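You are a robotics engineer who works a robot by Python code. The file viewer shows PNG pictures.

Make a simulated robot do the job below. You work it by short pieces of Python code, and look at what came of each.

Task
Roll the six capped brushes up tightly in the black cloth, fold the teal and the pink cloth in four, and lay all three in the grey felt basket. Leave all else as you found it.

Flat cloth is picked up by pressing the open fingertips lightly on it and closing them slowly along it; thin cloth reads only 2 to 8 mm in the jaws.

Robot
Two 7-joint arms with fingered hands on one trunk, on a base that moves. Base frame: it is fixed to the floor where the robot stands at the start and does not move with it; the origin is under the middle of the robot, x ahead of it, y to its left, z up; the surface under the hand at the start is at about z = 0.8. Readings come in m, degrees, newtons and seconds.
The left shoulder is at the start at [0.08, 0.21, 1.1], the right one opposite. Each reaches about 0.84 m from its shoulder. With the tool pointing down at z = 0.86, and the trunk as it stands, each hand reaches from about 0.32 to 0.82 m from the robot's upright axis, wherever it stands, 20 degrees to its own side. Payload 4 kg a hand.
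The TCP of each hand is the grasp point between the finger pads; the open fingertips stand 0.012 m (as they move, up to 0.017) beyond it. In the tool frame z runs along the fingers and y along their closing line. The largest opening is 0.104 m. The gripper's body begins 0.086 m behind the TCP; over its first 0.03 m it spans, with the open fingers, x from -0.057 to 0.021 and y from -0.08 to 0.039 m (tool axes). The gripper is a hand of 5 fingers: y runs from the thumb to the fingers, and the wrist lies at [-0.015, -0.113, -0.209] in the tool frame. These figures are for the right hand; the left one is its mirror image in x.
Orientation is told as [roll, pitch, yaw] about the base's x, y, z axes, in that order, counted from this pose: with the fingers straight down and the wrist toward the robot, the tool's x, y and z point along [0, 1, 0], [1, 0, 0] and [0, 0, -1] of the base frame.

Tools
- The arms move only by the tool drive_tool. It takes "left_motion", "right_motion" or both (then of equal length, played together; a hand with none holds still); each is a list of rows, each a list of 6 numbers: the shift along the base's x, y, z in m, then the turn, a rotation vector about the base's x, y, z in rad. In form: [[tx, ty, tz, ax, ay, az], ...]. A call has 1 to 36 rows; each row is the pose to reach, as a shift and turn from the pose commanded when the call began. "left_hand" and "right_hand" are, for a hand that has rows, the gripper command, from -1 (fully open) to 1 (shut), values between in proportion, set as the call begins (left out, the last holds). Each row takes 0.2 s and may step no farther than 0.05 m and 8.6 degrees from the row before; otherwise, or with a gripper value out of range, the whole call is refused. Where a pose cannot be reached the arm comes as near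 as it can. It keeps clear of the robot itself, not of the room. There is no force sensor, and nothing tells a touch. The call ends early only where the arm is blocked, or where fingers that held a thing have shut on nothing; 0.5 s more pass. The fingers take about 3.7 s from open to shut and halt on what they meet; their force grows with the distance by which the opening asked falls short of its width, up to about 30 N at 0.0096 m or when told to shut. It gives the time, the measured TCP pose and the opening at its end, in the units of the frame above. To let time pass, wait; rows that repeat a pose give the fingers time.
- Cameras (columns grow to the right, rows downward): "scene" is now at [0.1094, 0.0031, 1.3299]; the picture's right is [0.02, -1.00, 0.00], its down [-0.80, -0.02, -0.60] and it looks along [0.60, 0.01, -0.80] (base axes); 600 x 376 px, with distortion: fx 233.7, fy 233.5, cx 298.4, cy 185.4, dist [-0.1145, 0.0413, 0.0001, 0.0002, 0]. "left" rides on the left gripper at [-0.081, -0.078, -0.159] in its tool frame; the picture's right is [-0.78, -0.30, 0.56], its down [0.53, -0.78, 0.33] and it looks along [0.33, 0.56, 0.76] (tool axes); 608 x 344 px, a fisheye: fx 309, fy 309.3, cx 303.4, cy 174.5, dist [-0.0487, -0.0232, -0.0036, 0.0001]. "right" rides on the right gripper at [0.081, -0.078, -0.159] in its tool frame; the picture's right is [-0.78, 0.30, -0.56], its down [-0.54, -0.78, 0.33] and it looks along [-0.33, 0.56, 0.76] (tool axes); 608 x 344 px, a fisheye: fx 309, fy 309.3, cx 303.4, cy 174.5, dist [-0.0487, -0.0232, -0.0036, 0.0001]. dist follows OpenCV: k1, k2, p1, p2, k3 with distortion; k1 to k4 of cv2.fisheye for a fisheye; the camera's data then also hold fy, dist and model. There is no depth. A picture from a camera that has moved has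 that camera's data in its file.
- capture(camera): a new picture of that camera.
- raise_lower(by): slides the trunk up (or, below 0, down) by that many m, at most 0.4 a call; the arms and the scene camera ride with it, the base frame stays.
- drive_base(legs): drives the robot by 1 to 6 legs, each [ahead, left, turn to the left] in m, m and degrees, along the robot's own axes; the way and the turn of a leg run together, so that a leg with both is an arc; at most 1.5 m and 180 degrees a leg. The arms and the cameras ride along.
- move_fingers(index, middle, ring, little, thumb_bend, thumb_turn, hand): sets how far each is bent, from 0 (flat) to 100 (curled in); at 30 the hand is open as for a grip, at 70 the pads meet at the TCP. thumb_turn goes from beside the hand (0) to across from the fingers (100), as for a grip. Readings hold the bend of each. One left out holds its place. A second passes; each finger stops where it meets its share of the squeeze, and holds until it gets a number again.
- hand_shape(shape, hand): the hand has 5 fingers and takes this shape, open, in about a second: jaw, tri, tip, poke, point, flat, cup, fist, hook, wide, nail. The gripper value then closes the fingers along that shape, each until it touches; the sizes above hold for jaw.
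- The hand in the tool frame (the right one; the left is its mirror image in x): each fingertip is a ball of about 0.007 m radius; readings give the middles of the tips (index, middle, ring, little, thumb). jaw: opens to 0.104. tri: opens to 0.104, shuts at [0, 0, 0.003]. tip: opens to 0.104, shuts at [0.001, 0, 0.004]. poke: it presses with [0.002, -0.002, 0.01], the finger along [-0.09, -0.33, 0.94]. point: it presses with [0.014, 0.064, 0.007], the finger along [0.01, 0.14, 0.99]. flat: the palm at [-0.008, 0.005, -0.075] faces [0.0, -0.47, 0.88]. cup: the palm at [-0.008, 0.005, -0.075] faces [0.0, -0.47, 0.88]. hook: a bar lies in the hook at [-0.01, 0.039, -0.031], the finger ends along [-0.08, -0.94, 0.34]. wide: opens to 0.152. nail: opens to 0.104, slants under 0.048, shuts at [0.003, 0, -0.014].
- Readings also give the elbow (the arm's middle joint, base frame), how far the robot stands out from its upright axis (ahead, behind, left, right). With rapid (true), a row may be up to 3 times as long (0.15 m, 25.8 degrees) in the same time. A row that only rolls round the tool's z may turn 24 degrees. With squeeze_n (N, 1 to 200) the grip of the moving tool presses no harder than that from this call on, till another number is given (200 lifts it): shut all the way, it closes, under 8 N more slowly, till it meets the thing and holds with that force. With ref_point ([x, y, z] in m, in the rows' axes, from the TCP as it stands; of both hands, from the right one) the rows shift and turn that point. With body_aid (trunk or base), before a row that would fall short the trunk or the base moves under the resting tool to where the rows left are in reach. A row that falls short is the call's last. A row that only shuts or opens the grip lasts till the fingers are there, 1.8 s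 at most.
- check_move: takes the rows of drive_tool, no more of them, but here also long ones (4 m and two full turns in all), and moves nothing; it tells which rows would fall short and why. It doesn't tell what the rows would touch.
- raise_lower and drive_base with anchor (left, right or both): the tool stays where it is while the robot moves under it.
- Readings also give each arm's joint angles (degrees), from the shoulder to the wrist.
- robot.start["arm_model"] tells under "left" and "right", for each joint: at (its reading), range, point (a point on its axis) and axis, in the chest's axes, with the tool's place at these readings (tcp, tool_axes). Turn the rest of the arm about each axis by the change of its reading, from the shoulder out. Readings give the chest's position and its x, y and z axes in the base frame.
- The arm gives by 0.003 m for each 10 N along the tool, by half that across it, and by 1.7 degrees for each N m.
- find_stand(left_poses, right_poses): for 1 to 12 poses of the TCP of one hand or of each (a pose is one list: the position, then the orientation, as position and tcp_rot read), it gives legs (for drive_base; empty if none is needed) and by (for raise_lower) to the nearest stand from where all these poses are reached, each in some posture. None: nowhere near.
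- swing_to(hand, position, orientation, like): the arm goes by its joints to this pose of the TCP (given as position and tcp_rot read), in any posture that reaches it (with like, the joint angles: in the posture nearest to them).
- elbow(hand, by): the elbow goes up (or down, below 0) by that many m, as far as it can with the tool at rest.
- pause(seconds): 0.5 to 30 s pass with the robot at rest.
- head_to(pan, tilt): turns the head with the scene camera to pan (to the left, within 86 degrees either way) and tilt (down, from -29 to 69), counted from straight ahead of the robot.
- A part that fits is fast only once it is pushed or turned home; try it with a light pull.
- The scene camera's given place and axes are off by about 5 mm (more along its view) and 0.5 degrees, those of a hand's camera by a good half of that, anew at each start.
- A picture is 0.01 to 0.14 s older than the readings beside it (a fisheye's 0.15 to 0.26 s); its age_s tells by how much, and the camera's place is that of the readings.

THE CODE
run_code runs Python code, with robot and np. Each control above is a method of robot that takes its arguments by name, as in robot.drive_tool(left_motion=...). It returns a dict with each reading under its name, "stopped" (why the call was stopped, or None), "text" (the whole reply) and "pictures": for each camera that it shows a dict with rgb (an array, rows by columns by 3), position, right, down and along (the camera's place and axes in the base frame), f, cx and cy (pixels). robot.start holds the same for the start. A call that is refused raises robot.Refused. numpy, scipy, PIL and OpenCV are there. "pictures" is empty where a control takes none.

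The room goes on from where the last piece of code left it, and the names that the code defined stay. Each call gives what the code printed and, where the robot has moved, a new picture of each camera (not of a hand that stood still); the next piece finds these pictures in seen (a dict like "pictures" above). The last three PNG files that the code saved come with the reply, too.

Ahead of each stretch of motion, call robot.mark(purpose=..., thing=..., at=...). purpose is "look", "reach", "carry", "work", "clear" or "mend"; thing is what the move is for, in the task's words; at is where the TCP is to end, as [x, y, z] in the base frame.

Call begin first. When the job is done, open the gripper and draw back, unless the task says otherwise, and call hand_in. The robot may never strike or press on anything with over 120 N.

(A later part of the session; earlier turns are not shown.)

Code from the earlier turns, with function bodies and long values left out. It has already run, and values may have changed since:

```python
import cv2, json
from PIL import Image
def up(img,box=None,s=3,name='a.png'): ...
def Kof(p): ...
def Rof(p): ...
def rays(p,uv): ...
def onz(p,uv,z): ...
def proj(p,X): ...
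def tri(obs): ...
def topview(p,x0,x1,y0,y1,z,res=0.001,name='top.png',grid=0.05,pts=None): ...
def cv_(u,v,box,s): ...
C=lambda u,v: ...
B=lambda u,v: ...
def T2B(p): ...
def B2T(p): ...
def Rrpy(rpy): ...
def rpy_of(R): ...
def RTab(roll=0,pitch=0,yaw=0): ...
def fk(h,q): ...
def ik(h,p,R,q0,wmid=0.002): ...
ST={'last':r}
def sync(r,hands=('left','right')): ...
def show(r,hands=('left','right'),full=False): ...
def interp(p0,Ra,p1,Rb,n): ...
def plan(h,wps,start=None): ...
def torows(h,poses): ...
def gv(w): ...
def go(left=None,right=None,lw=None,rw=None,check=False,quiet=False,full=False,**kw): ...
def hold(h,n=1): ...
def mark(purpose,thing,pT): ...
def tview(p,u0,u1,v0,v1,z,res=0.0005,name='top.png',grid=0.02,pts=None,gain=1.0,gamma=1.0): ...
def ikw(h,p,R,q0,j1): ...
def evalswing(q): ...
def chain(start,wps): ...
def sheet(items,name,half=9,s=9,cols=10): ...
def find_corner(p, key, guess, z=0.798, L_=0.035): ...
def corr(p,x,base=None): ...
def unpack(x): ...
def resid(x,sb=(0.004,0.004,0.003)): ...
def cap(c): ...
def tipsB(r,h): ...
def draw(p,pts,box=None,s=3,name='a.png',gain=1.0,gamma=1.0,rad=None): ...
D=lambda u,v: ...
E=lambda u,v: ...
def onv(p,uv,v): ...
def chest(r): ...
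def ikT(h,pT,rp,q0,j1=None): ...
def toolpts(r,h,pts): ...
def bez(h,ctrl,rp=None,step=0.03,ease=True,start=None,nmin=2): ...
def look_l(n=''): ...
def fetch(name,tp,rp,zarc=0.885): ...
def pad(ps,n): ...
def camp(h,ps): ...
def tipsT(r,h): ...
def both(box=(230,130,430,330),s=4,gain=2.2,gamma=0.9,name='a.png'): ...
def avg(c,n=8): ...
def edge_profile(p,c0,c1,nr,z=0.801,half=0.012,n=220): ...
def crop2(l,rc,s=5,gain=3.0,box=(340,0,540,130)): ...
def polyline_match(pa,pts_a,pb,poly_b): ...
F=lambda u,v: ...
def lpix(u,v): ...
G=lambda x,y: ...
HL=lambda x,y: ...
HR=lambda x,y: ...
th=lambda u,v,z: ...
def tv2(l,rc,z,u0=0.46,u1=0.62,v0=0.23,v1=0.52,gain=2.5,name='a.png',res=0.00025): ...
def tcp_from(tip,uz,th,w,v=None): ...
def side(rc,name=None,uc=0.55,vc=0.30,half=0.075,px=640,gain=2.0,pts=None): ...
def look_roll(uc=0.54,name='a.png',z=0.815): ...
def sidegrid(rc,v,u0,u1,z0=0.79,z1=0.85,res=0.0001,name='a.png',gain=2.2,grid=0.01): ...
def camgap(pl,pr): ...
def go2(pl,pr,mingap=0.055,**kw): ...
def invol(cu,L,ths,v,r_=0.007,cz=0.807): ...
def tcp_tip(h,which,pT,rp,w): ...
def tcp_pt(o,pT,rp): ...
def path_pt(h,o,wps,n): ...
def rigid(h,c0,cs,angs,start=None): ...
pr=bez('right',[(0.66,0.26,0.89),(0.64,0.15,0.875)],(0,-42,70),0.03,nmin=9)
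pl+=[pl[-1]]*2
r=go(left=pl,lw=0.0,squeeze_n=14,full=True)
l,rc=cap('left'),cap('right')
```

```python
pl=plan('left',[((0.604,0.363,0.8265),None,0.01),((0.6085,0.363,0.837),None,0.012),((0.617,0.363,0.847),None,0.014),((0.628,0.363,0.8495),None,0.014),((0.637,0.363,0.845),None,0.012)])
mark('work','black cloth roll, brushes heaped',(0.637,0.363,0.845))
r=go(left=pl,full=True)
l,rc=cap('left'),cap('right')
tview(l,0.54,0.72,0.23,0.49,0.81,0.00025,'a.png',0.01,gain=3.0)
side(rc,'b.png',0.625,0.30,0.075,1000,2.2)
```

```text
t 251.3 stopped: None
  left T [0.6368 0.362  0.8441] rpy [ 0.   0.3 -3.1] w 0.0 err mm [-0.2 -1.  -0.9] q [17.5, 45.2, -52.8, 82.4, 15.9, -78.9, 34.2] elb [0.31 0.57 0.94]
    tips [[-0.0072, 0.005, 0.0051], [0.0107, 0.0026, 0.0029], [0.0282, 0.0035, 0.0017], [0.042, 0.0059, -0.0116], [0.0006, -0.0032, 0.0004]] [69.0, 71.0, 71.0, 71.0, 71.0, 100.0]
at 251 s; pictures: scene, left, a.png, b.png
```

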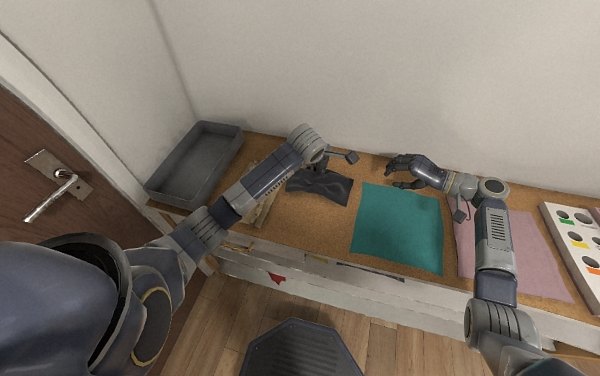

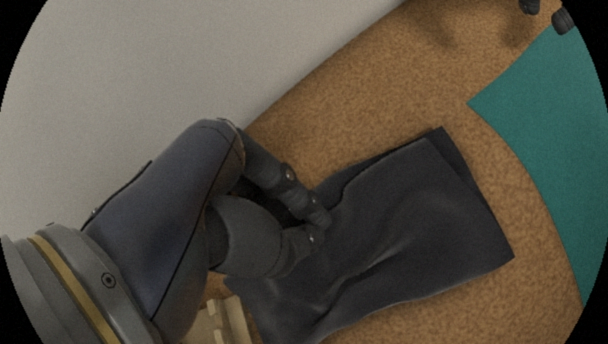

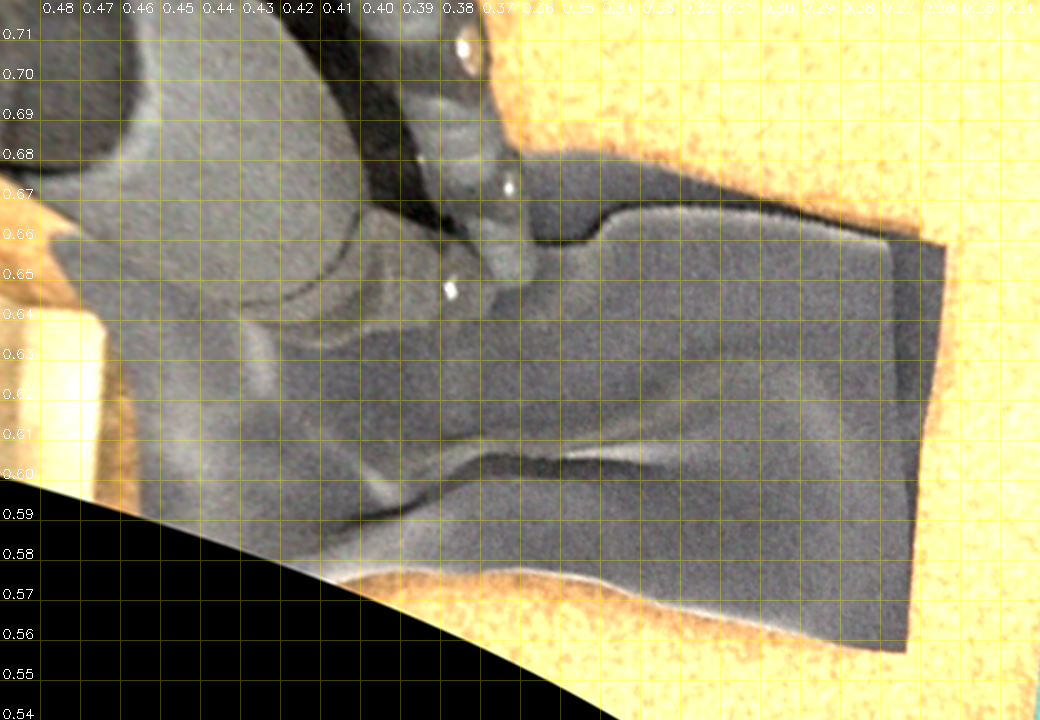

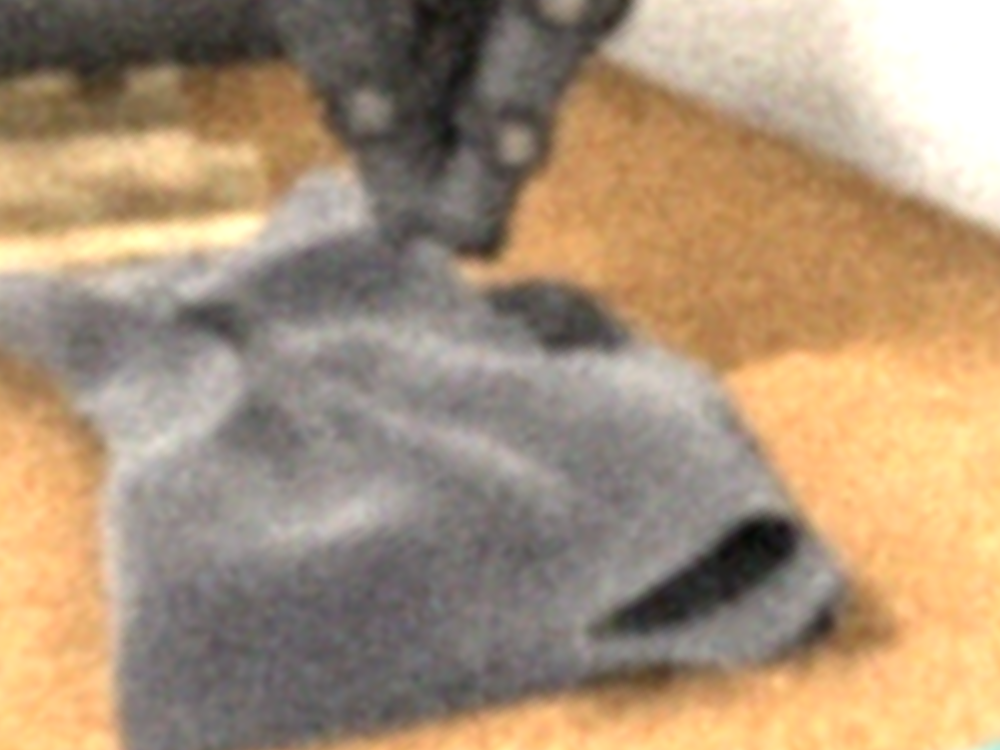

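```python
rp=(0,1.5,-3)
mark('work','black cloth roll, drawn tight',(0.641,0.361,0.8098))
pl=bez('left',[(0.672,0.361,0.85),(0.684,0.361,0.84),(0.683,0.361,0.816)],rp,0.02)
pl+=plan('left',[((0.671,0.361,0.8138),None,0.008),((0.6705,0.361,0.8100),None,0.01)],start=pl[-1])
go(left=pl,check=True)
r=go(left=pl,full=True);print(tipsT(r,'left').round(4))
l,rc=cap('left'),cap('right')
tview(l,0.54,0.72,0.23,0.49,0.805,0.00025,'a.png',0.01,gain=3.0)
side(rc,'b.png',0.625,0.30,0.075,1000,2.2)
```

```text
8 rows every row is in reach
left fingertips at the last pose, as now bent (base frame): [[0.713, 0.267, 0.804], [0.715, 0.285, 0.806], [0.718, 0.302, 0.808], [0.722, 0.316, 0.821], [0.708, 0.276, 0.808]]
t 253.4 stopped: None
  left T [0.6712 0.3605 0.812 ] rpy [ 0.1  1.1 -3.1] w 0.0 err mm [ 0.7 -0.5  2. ] q [14.0, 48.0, -52.3, 70.0, 17.7, -70.7, 33.2] elb [0.33 0.56 0.95]
    tips [[-0.0083, -0.0002, 0.0029], [0.012, 0.0014, 0.0048], [0.0286, 0.0001, 0.0013], [0.0414, 0.001, -0.0119], [0.0023, 0.0003, 0.0014]] [71.0, 71.0, 72.0, 72.0, 70.0, 100.0]
[[0.6705 0.3523 0.8091]
 [0.6731 0.3724 0.8072]
 [0.6728 0.3891 0.8107]
 [0.6747 0.4018 0.824 ]
 [0.6716 0.3628 0.8106]]
at 254 s; pictures: scene, left, a.png, b.png
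```

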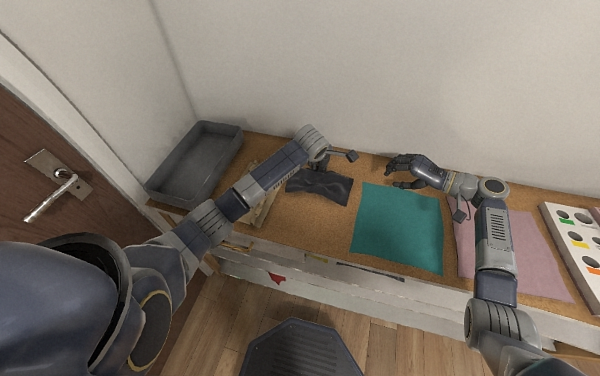

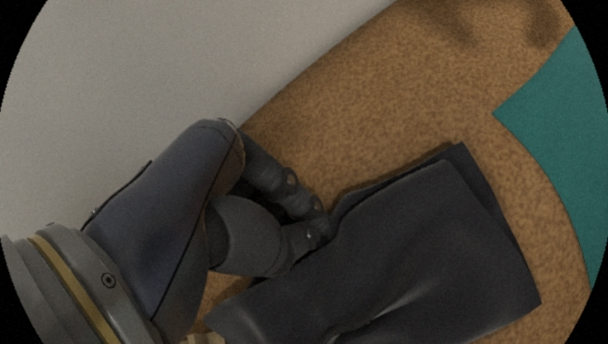

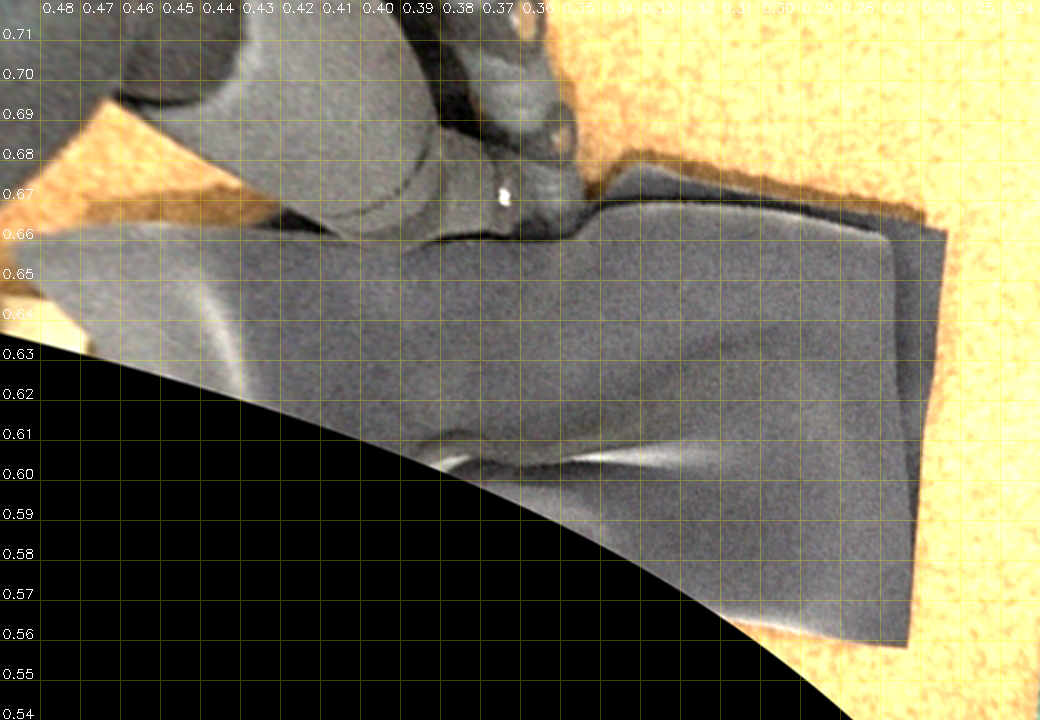

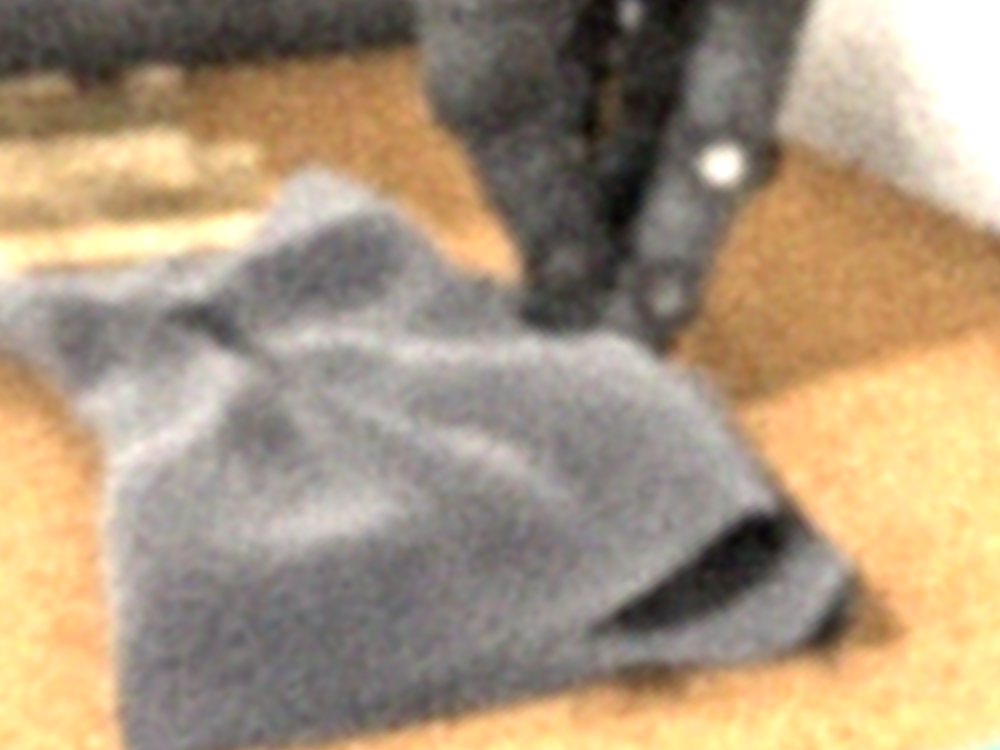

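```python
tp=tipsB(ST['last'],'left')
a=draw(l,tp,(270,170,390,290),8,None,3.5,1.0,rad=0.007)
uv=proj(rc,tp[:1])[0].astype(int);b=draw(rc,tp,(uv[0]-40,uv[1]-40,uv[0]+40,uv[1]+40),12,None,2.6,1.0,rad=0.007)
Image.fromarray(np.hstack([a,b])).save('a.png')
```

```text
at 254 s; pictures: a.png
```

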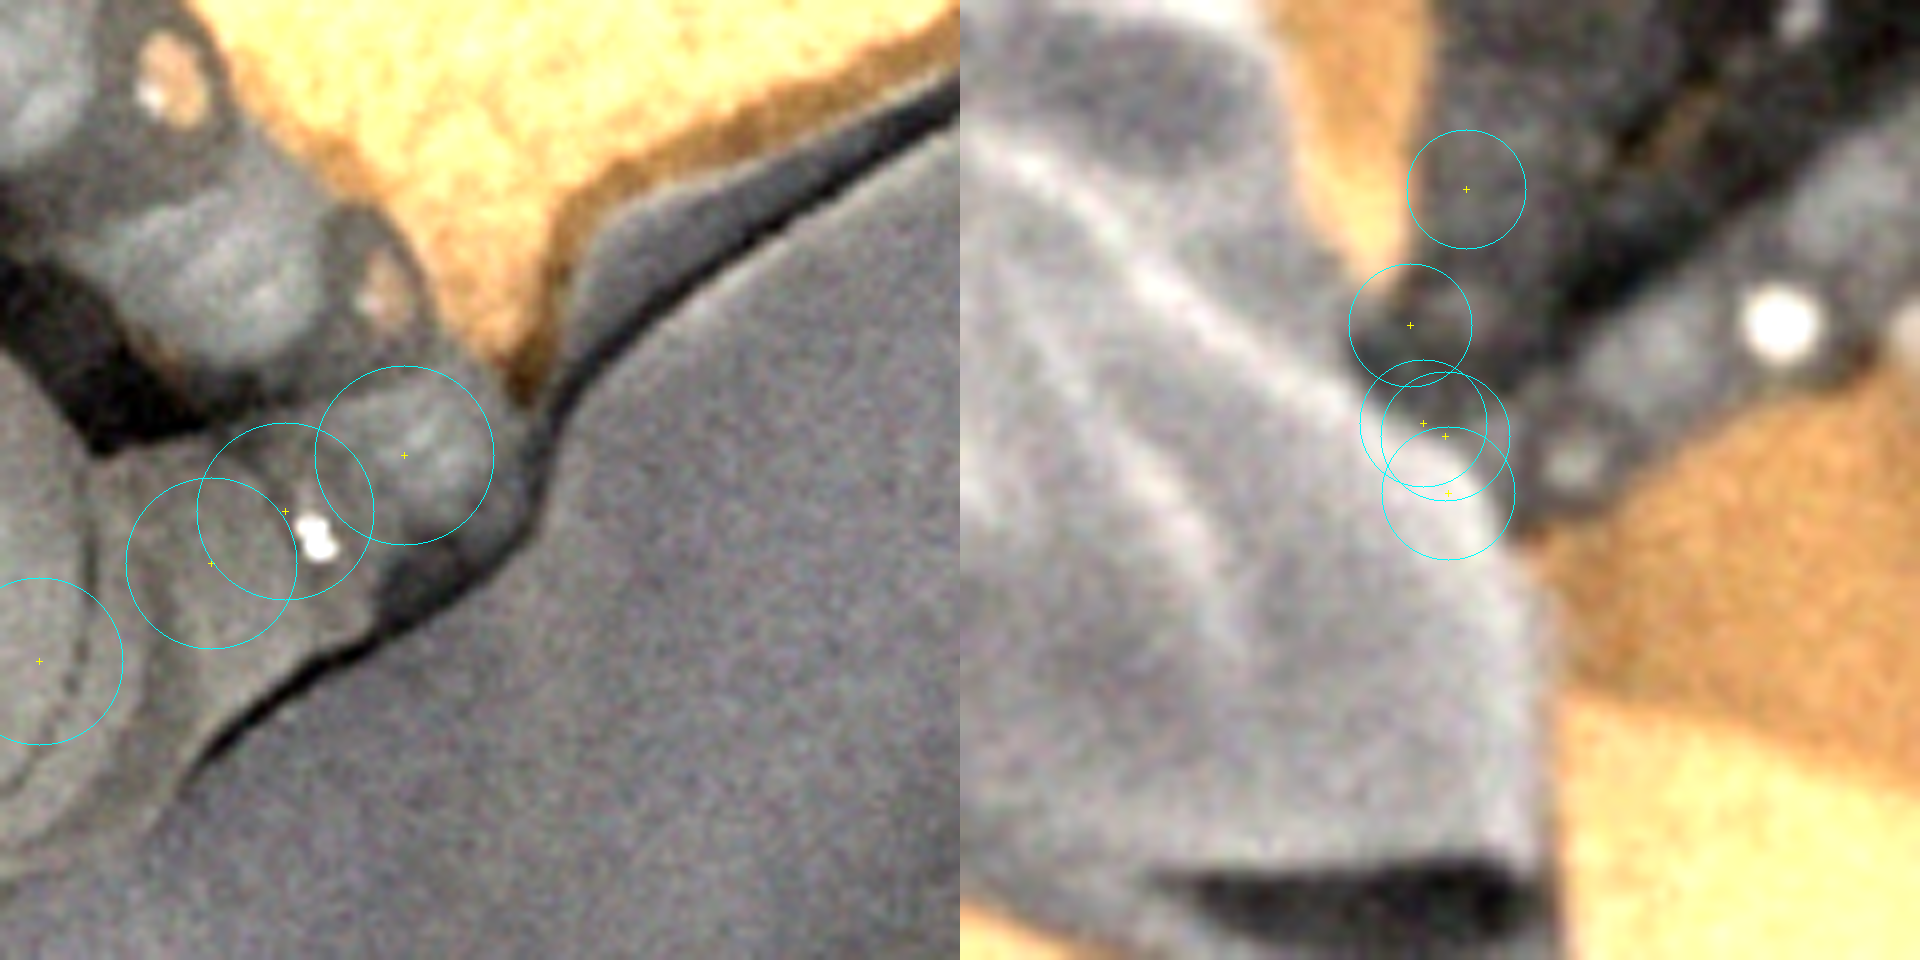

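```python
mark('mend','black cloth, pin the tail edge',(0.668,0.361,0.810))
pl=plan('left',[((0.6735,0.361,0.818),None,0.01),((0.672,0.361,0.832),None,0.015),((0.6685,0.361,0.832),None,0.01)])
r=go(left=pl)
l=cap('left');tview(l,0.58,0.72,0.28,0.44,0.805,0.0002,'a.png',0.01,gain=3.0)
```

```text
t 254.7 stopped: None
  left T [0.6681 0.3609 0.8309] rpy [ 0.1  1.4 -3. ] w 0.0 err mm [-0.4 -0.1 -1.1] q [14.1, 49.2, -51.5, 72.3, 18.5, -74.2, 32.9] elb [0.33 0.56 0.95]
at 255 s; pictures: scene, left, a.png
```

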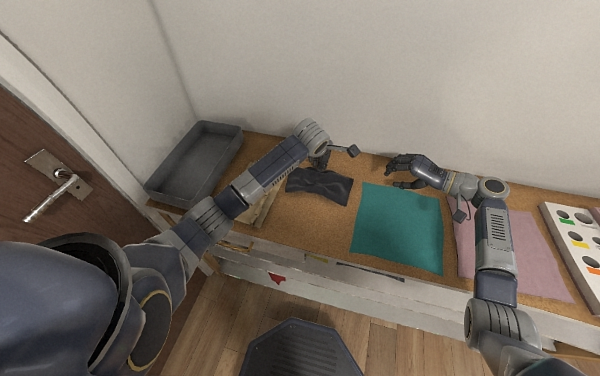

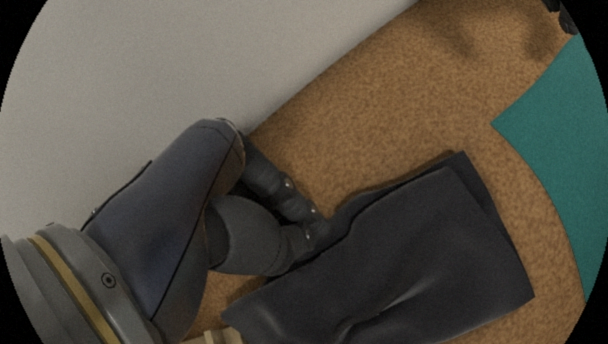

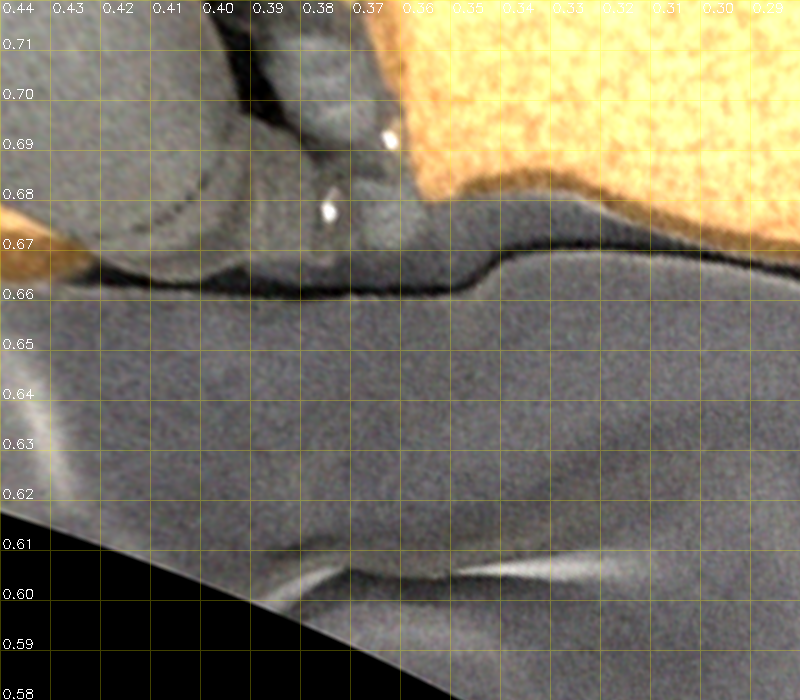

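```python
pl=plan('left',[((0.6688,0.361,0.8098),None,0.008)])
r=go(left=pl,full=True);print(tipsT(r,'left').round(4))
mark('work','black cloth roll, drawn tight',(0.6385,0.361,0.8092))
pl=plan('left',[((0.6385,0.3625,0.8088),(0,1.2,-3),0.01,9)])
r=go(left=pl,lw=0.048,full=True);print(tipsT(r,'left').round(4))
l,rc=cap('left'),cap('right')
tview(l,0.51,0.70,0.23,0.49,0.805,0.00025,'a.png',0.01,gain=3.0)
side(rc,'b.png',0.60,0.30,0.085,1000,2.2)
```

```text
t 256.6 stopped: None
  left T [0.6701 0.3607 0.8119] rpy [ 0.1  1.1 -3.1] w 0.0 err mm [ 1.3 -0.3  2.1] q [13.8, 47.6, -51.8, 70.2, 17.2, -70.9, 32.9] elb [0.33 0.56 0.95]
    tips [[-0.01, -0.0024, 0.0035], [0.0122, 0.0007, 0.005], [0.0283, -0.0012, 0.0001], [0.0433, 0.0017, -0.0124], [0.0007, 0.0009, 0.0001]] [71.0, 71.0, 72.0, 72.0, 73.0, 100.0]
[[0.6671 0.3508 0.8084]
 [0.6713 0.3728 0.8069]
 [0.6704 0.389  0.8119]
 [0.6743 0.4038 0.8243]
 [0.671  0.3613 0.8118]]
t 259.0 stopped: None
  left T [0.6396 0.3616 0.8108] rpy [-0.1  0.8 -3.1] w 0.0479 err mm [ 1.1 -0.9  2. ] q [17.7, 43.1, -54.5, 78.6, 14.9, -73.8, 34.5] elb [0.31 0.57 0.93]
    tips [[-0.0065, 0.033, 0.0048], [0.0103, 0.0314, 0.0036], [0.0282, 0.0312, 0.0001], [0.0439, 0.0341, -0.0113], [0.0002, -0.0319, 0.0033]] [50.0, 52.0, 52.0, 52.0, 52.0, 100.0]
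[[0.6721 0.3533 0.8056]
 [0.6715 0.3702 0.8067]
 [0.6723 0.3881 0.8102]
 [0.6762 0.4036 0.8215]
 [0.6077 0.3636 0.8079]]
at 259 s; pictures: scene, left, a.png, b.png
```

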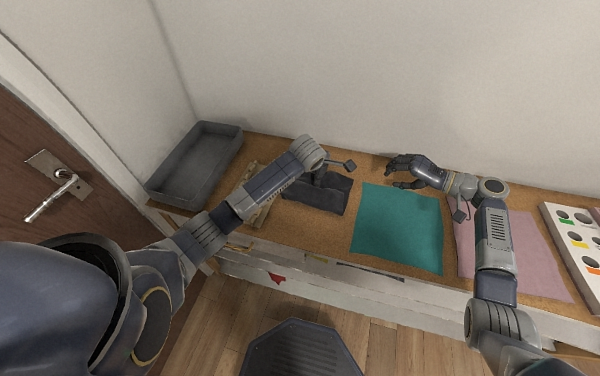

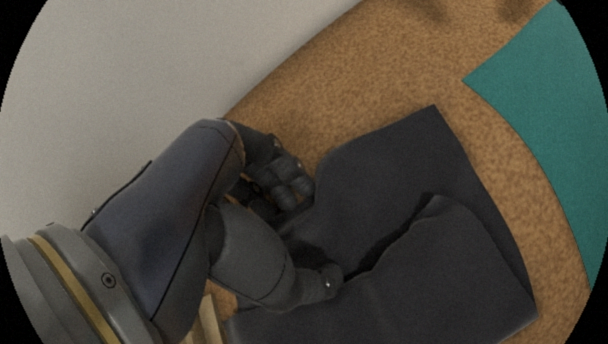

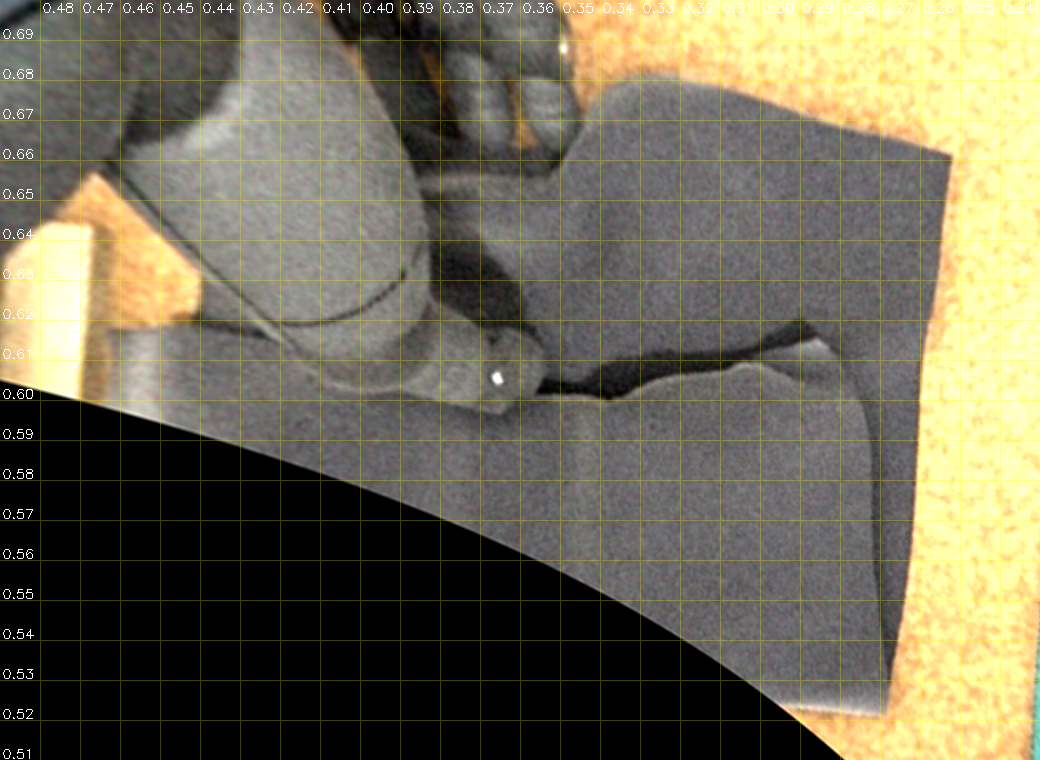

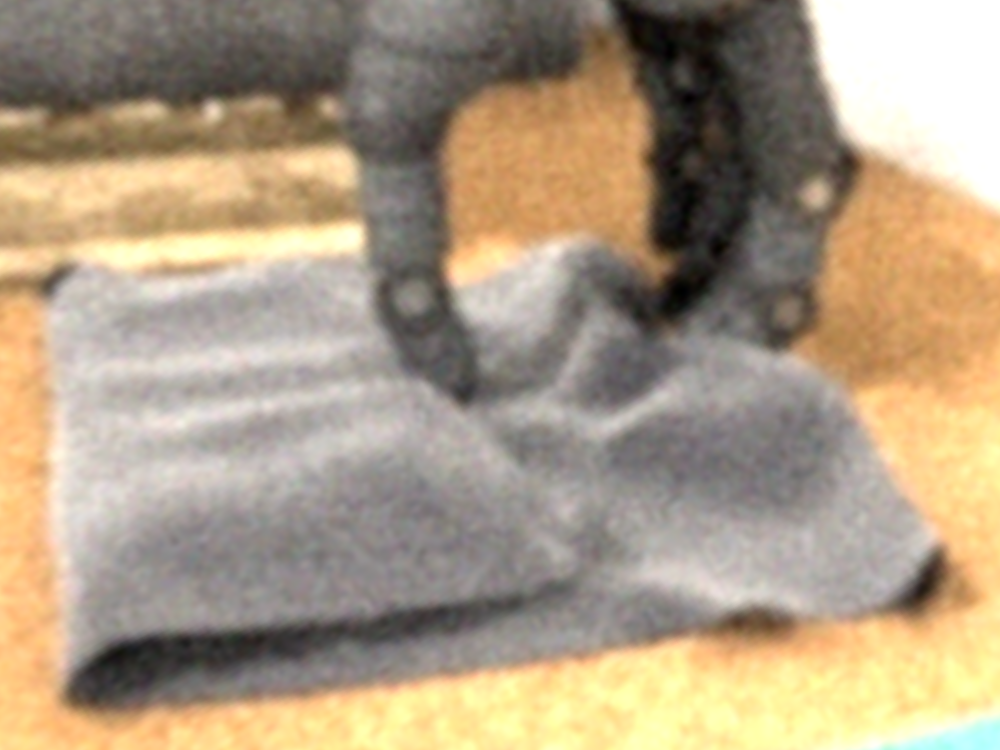

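```python
mark('reach','black cloth roll',(0.559,0.358,0.8125))
pl=plan('left',[((0.642,0.3625,0.816),None,0.01)])
pl+=bez('left',[(0.64,0.362,0.855),(0.56,0.358,0.865),(0.559,0.358,0.835)],(0,0,-2),0.018,start=pl[-1])
r=go(left=pl,lw=0.092)
l,rc=cap('left'),cap('right')
tview(l,0.49,0.70,0.23,0.49,0.808,0.00025,'a.png',0.01,gain=3.0)
side(rc,'b.png',0.59,0.30,0.085,1000,2.2)
```

```text
t 261.6 stopped: None
  left T [0.5586 0.3571 0.834 ] rpy [ 0.   0.2 -2.1] w 0.0933 err mm [-0.4 -0.9 -1. ] q [24.1, 33.7, -59.4, 99.3, 7.7, -85.7, 37.8] elb [0.26 0.57 0.9 ]
at 262 s; pictures: scene, left, a.png, b.png
```

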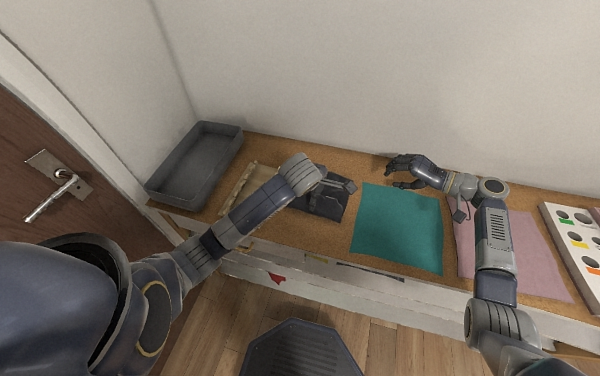

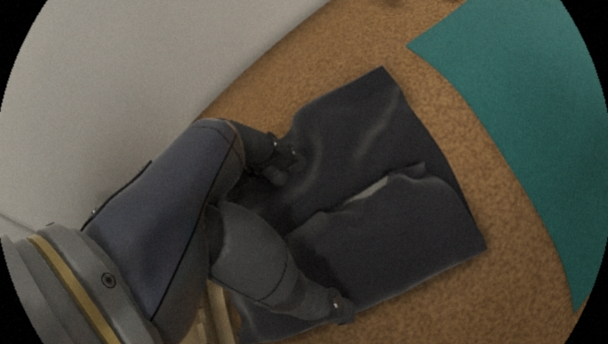

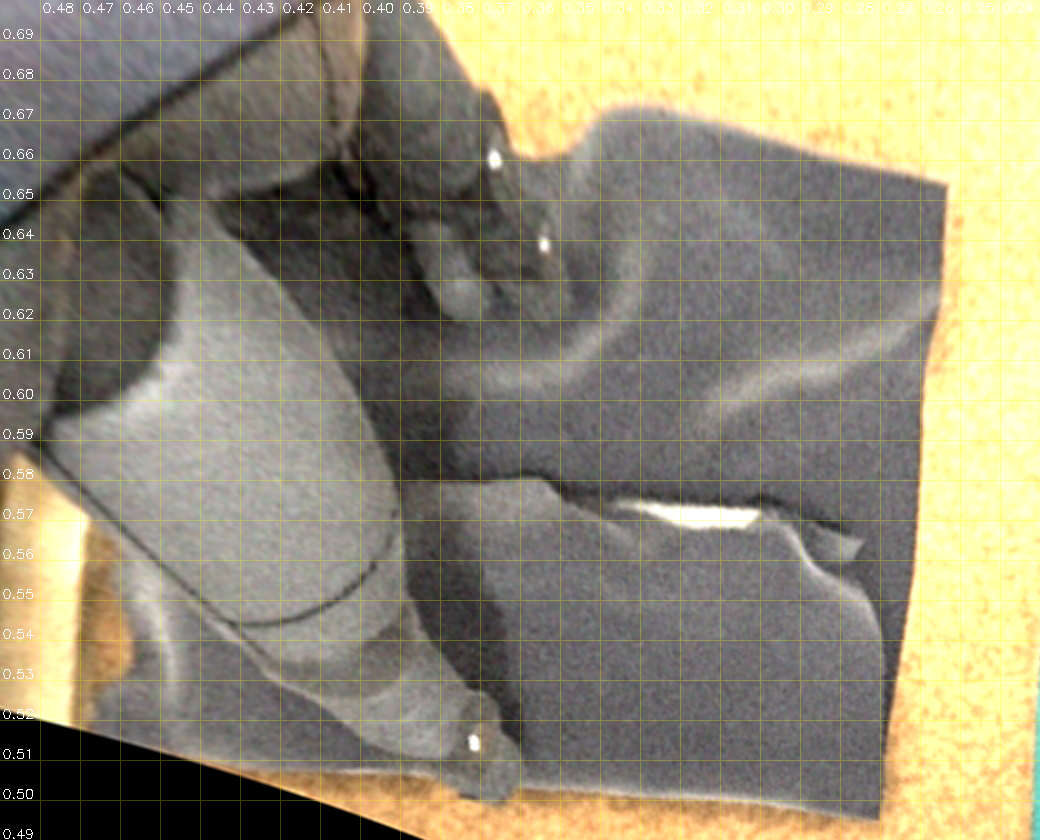

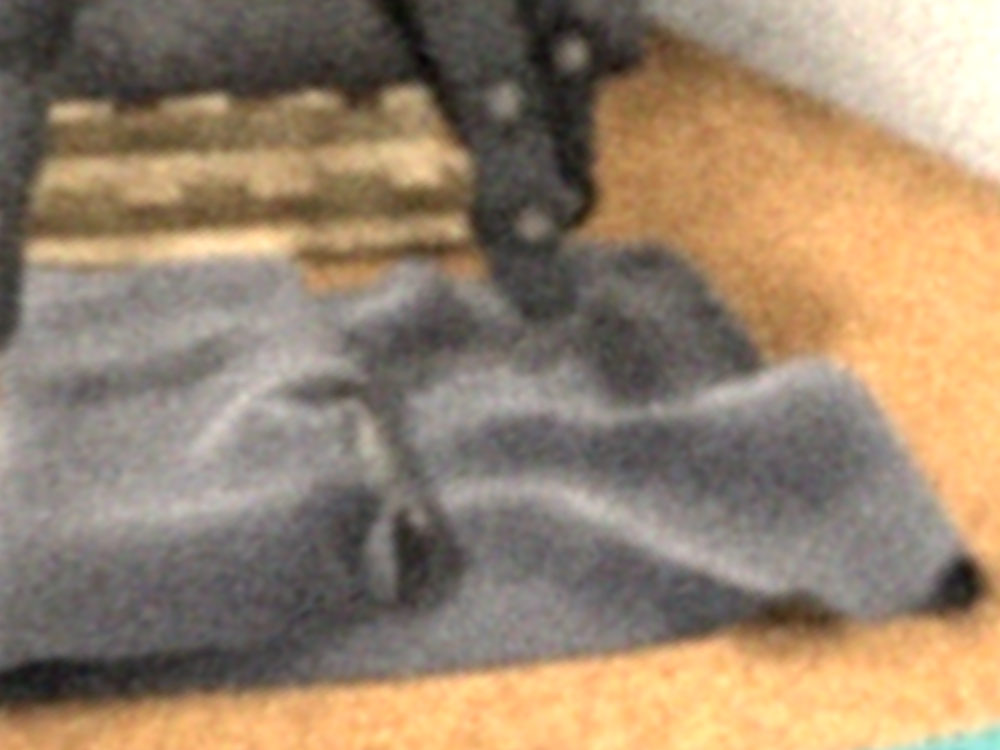

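```python
mark('mend','black cloth, tail end',(0.645,0.425,0.865))
pl=plan('left',[((0.559,0.359,0.85),None,0.02)])
pl+=bez('left',[(0.565,0.37,0.875),(0.62,0.43,0.875)],(0,0,-26),0.02,start=pl[-1],nmin=8)
pr=hold('right',2)+bez('right',[(0.64,0.22,0.89),(0.62,0.29,0.875)],(0,0,26),0.025,nmin=8)
r=go2(pl,pr,lw=0.04,rw=0.04)
l,rc=cap('left'),cap('right');s=cap('scene')
tview(l,0.49,0.70,0.23,0.49,0.805,0.00025,'a.png',0.01,gain=3.0)
tview(rc,0.49,0.70,0.23,0.49,0.805,0.00025,'b.png',0.01,gain=3.0)
tview(s,0.49,0.70,0.23,0.49,0.805,0.00025,'c.png',0.01,gain=2.0)
print(B2T(l['position']),B2T(rc['position']))
```

```text
cam gap 0.063 9 12 every row is in reach
t 265.2 stopped: None
  left T [0.6197 0.4303 0.8741] rpy [  0.1   0.  -25.7] w 0.0386 err mm [-0.3  0.3 -0.9] q [33.8, 46.3, -51.8, 88.1, 38.6, -78.0, 0.0] elb [0.29 0.62 0.94]
  right T [0.6198 0.2893 0.8751] rpy [-0.2  0.2 25.9] w 0.0396 err mm [-0.2 -0.7  0.1] q [9.0, 49.9, -50.2, 81.0, 26.7, -77.7, 19.5] elb [0.34 0.02 0.96]
[0.5162 0.3915 1.0302] [0.5143 0.3309 1.0297]
at 265 s; pictures: scene, right, left, a.png, b.png, c.png
```

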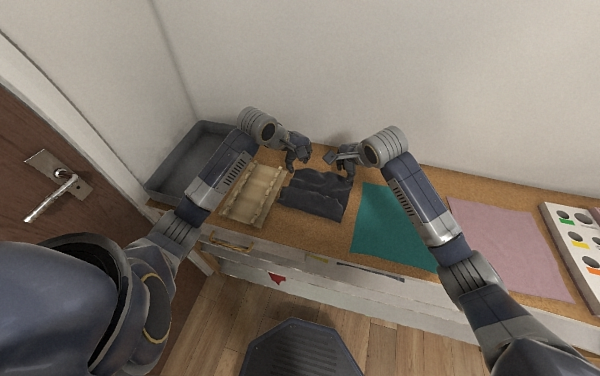

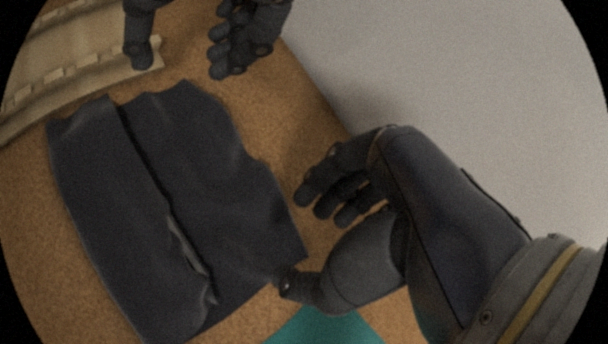

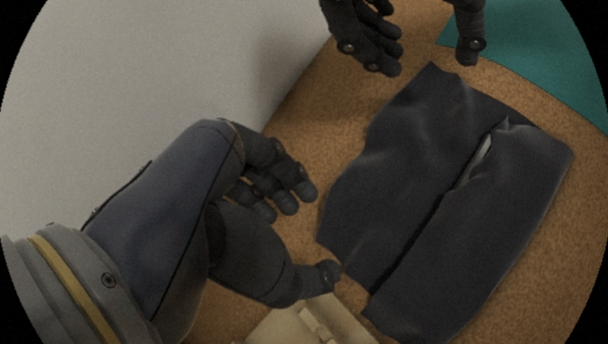

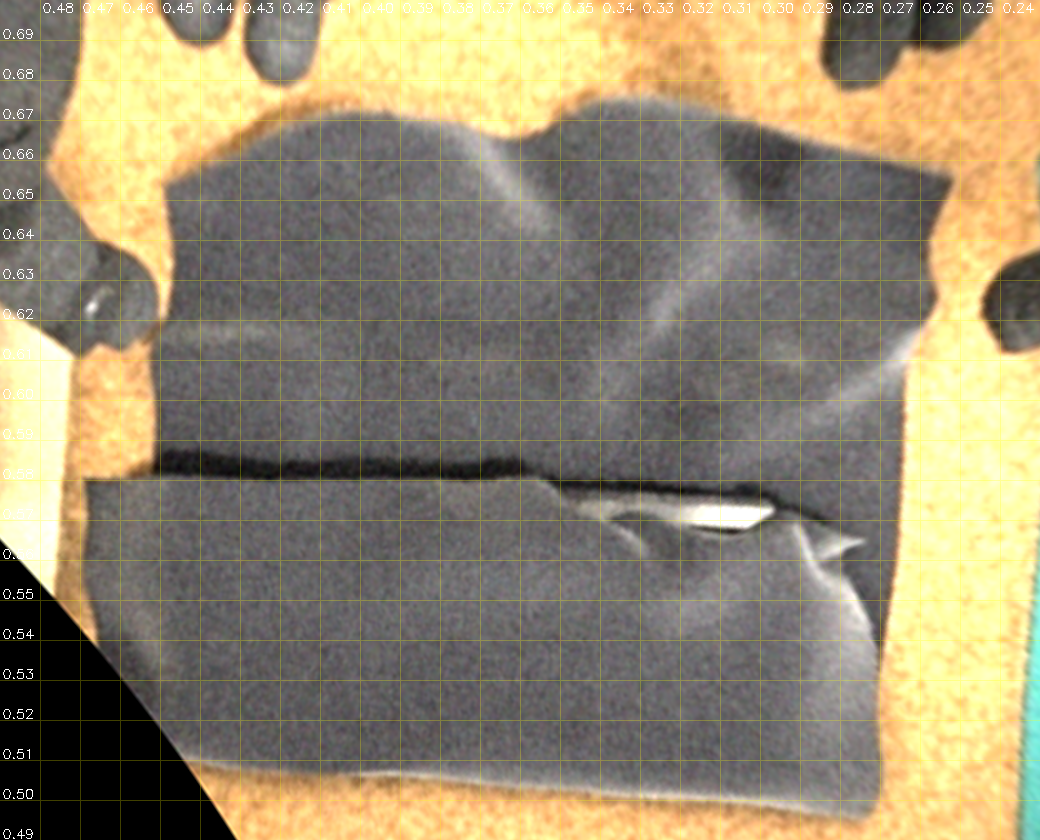

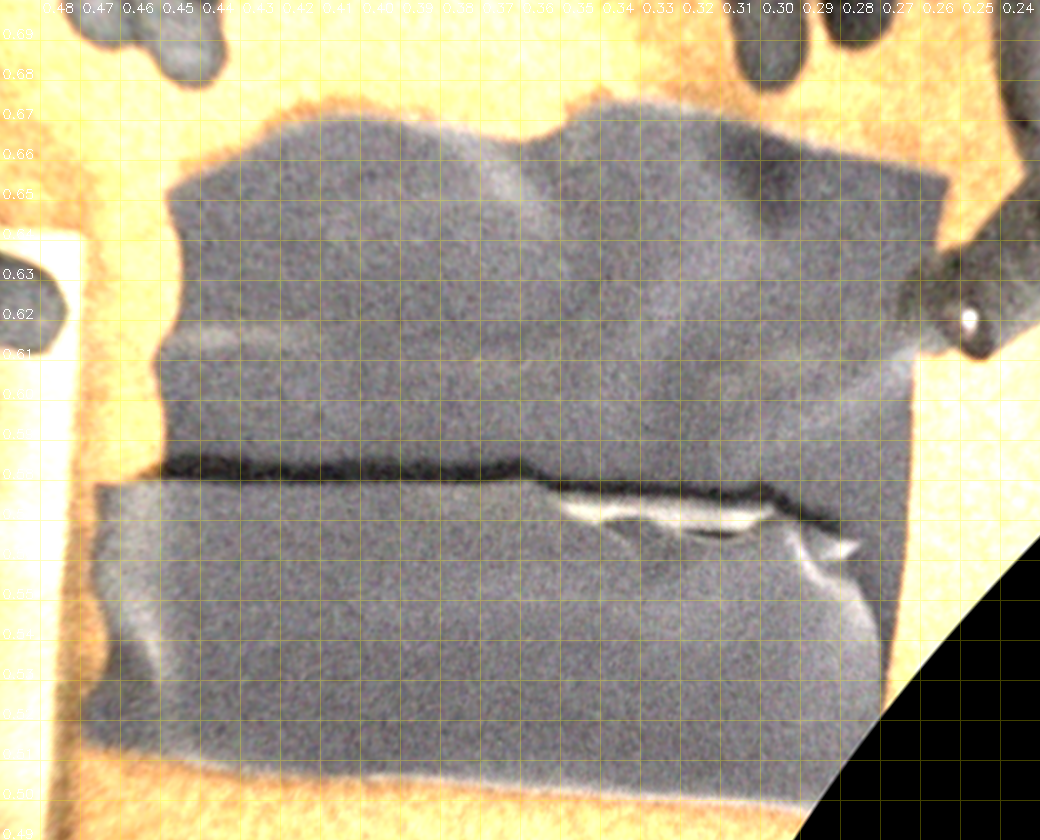

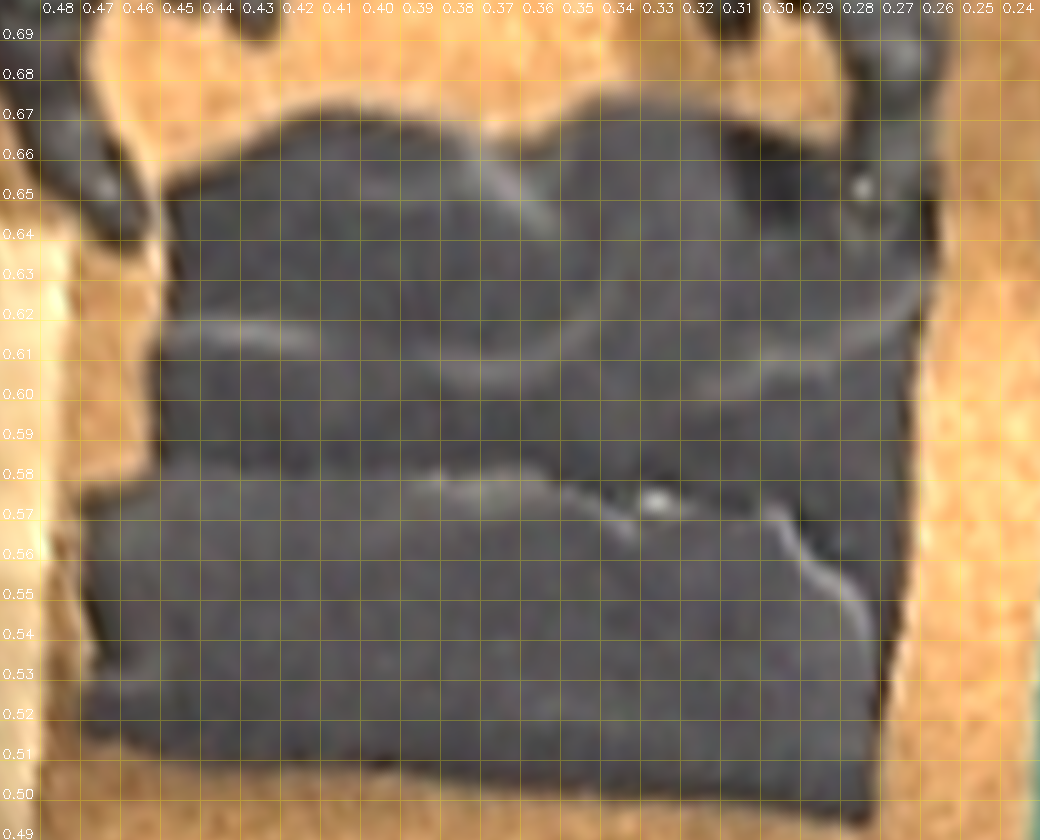

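```python
import inspect
sc=cap('scene');l=cap('left');rc=cap('right')
Image.fromarray(cv2.resize(sc['rgb'],None,fx=2,fy=2,interpolation=cv2.INTER_CUBIC)).save('s.png')
a=draw(l,None,None,2,None,1.8,0.9);b=draw(rc,None,None,2,None,1.8,0.9)
Image.fromarray(a).save('l.png');Image.fromarray(b).save('r.png')
```

```text
at 265 s; pictures: s.png, l.png, r.png
```

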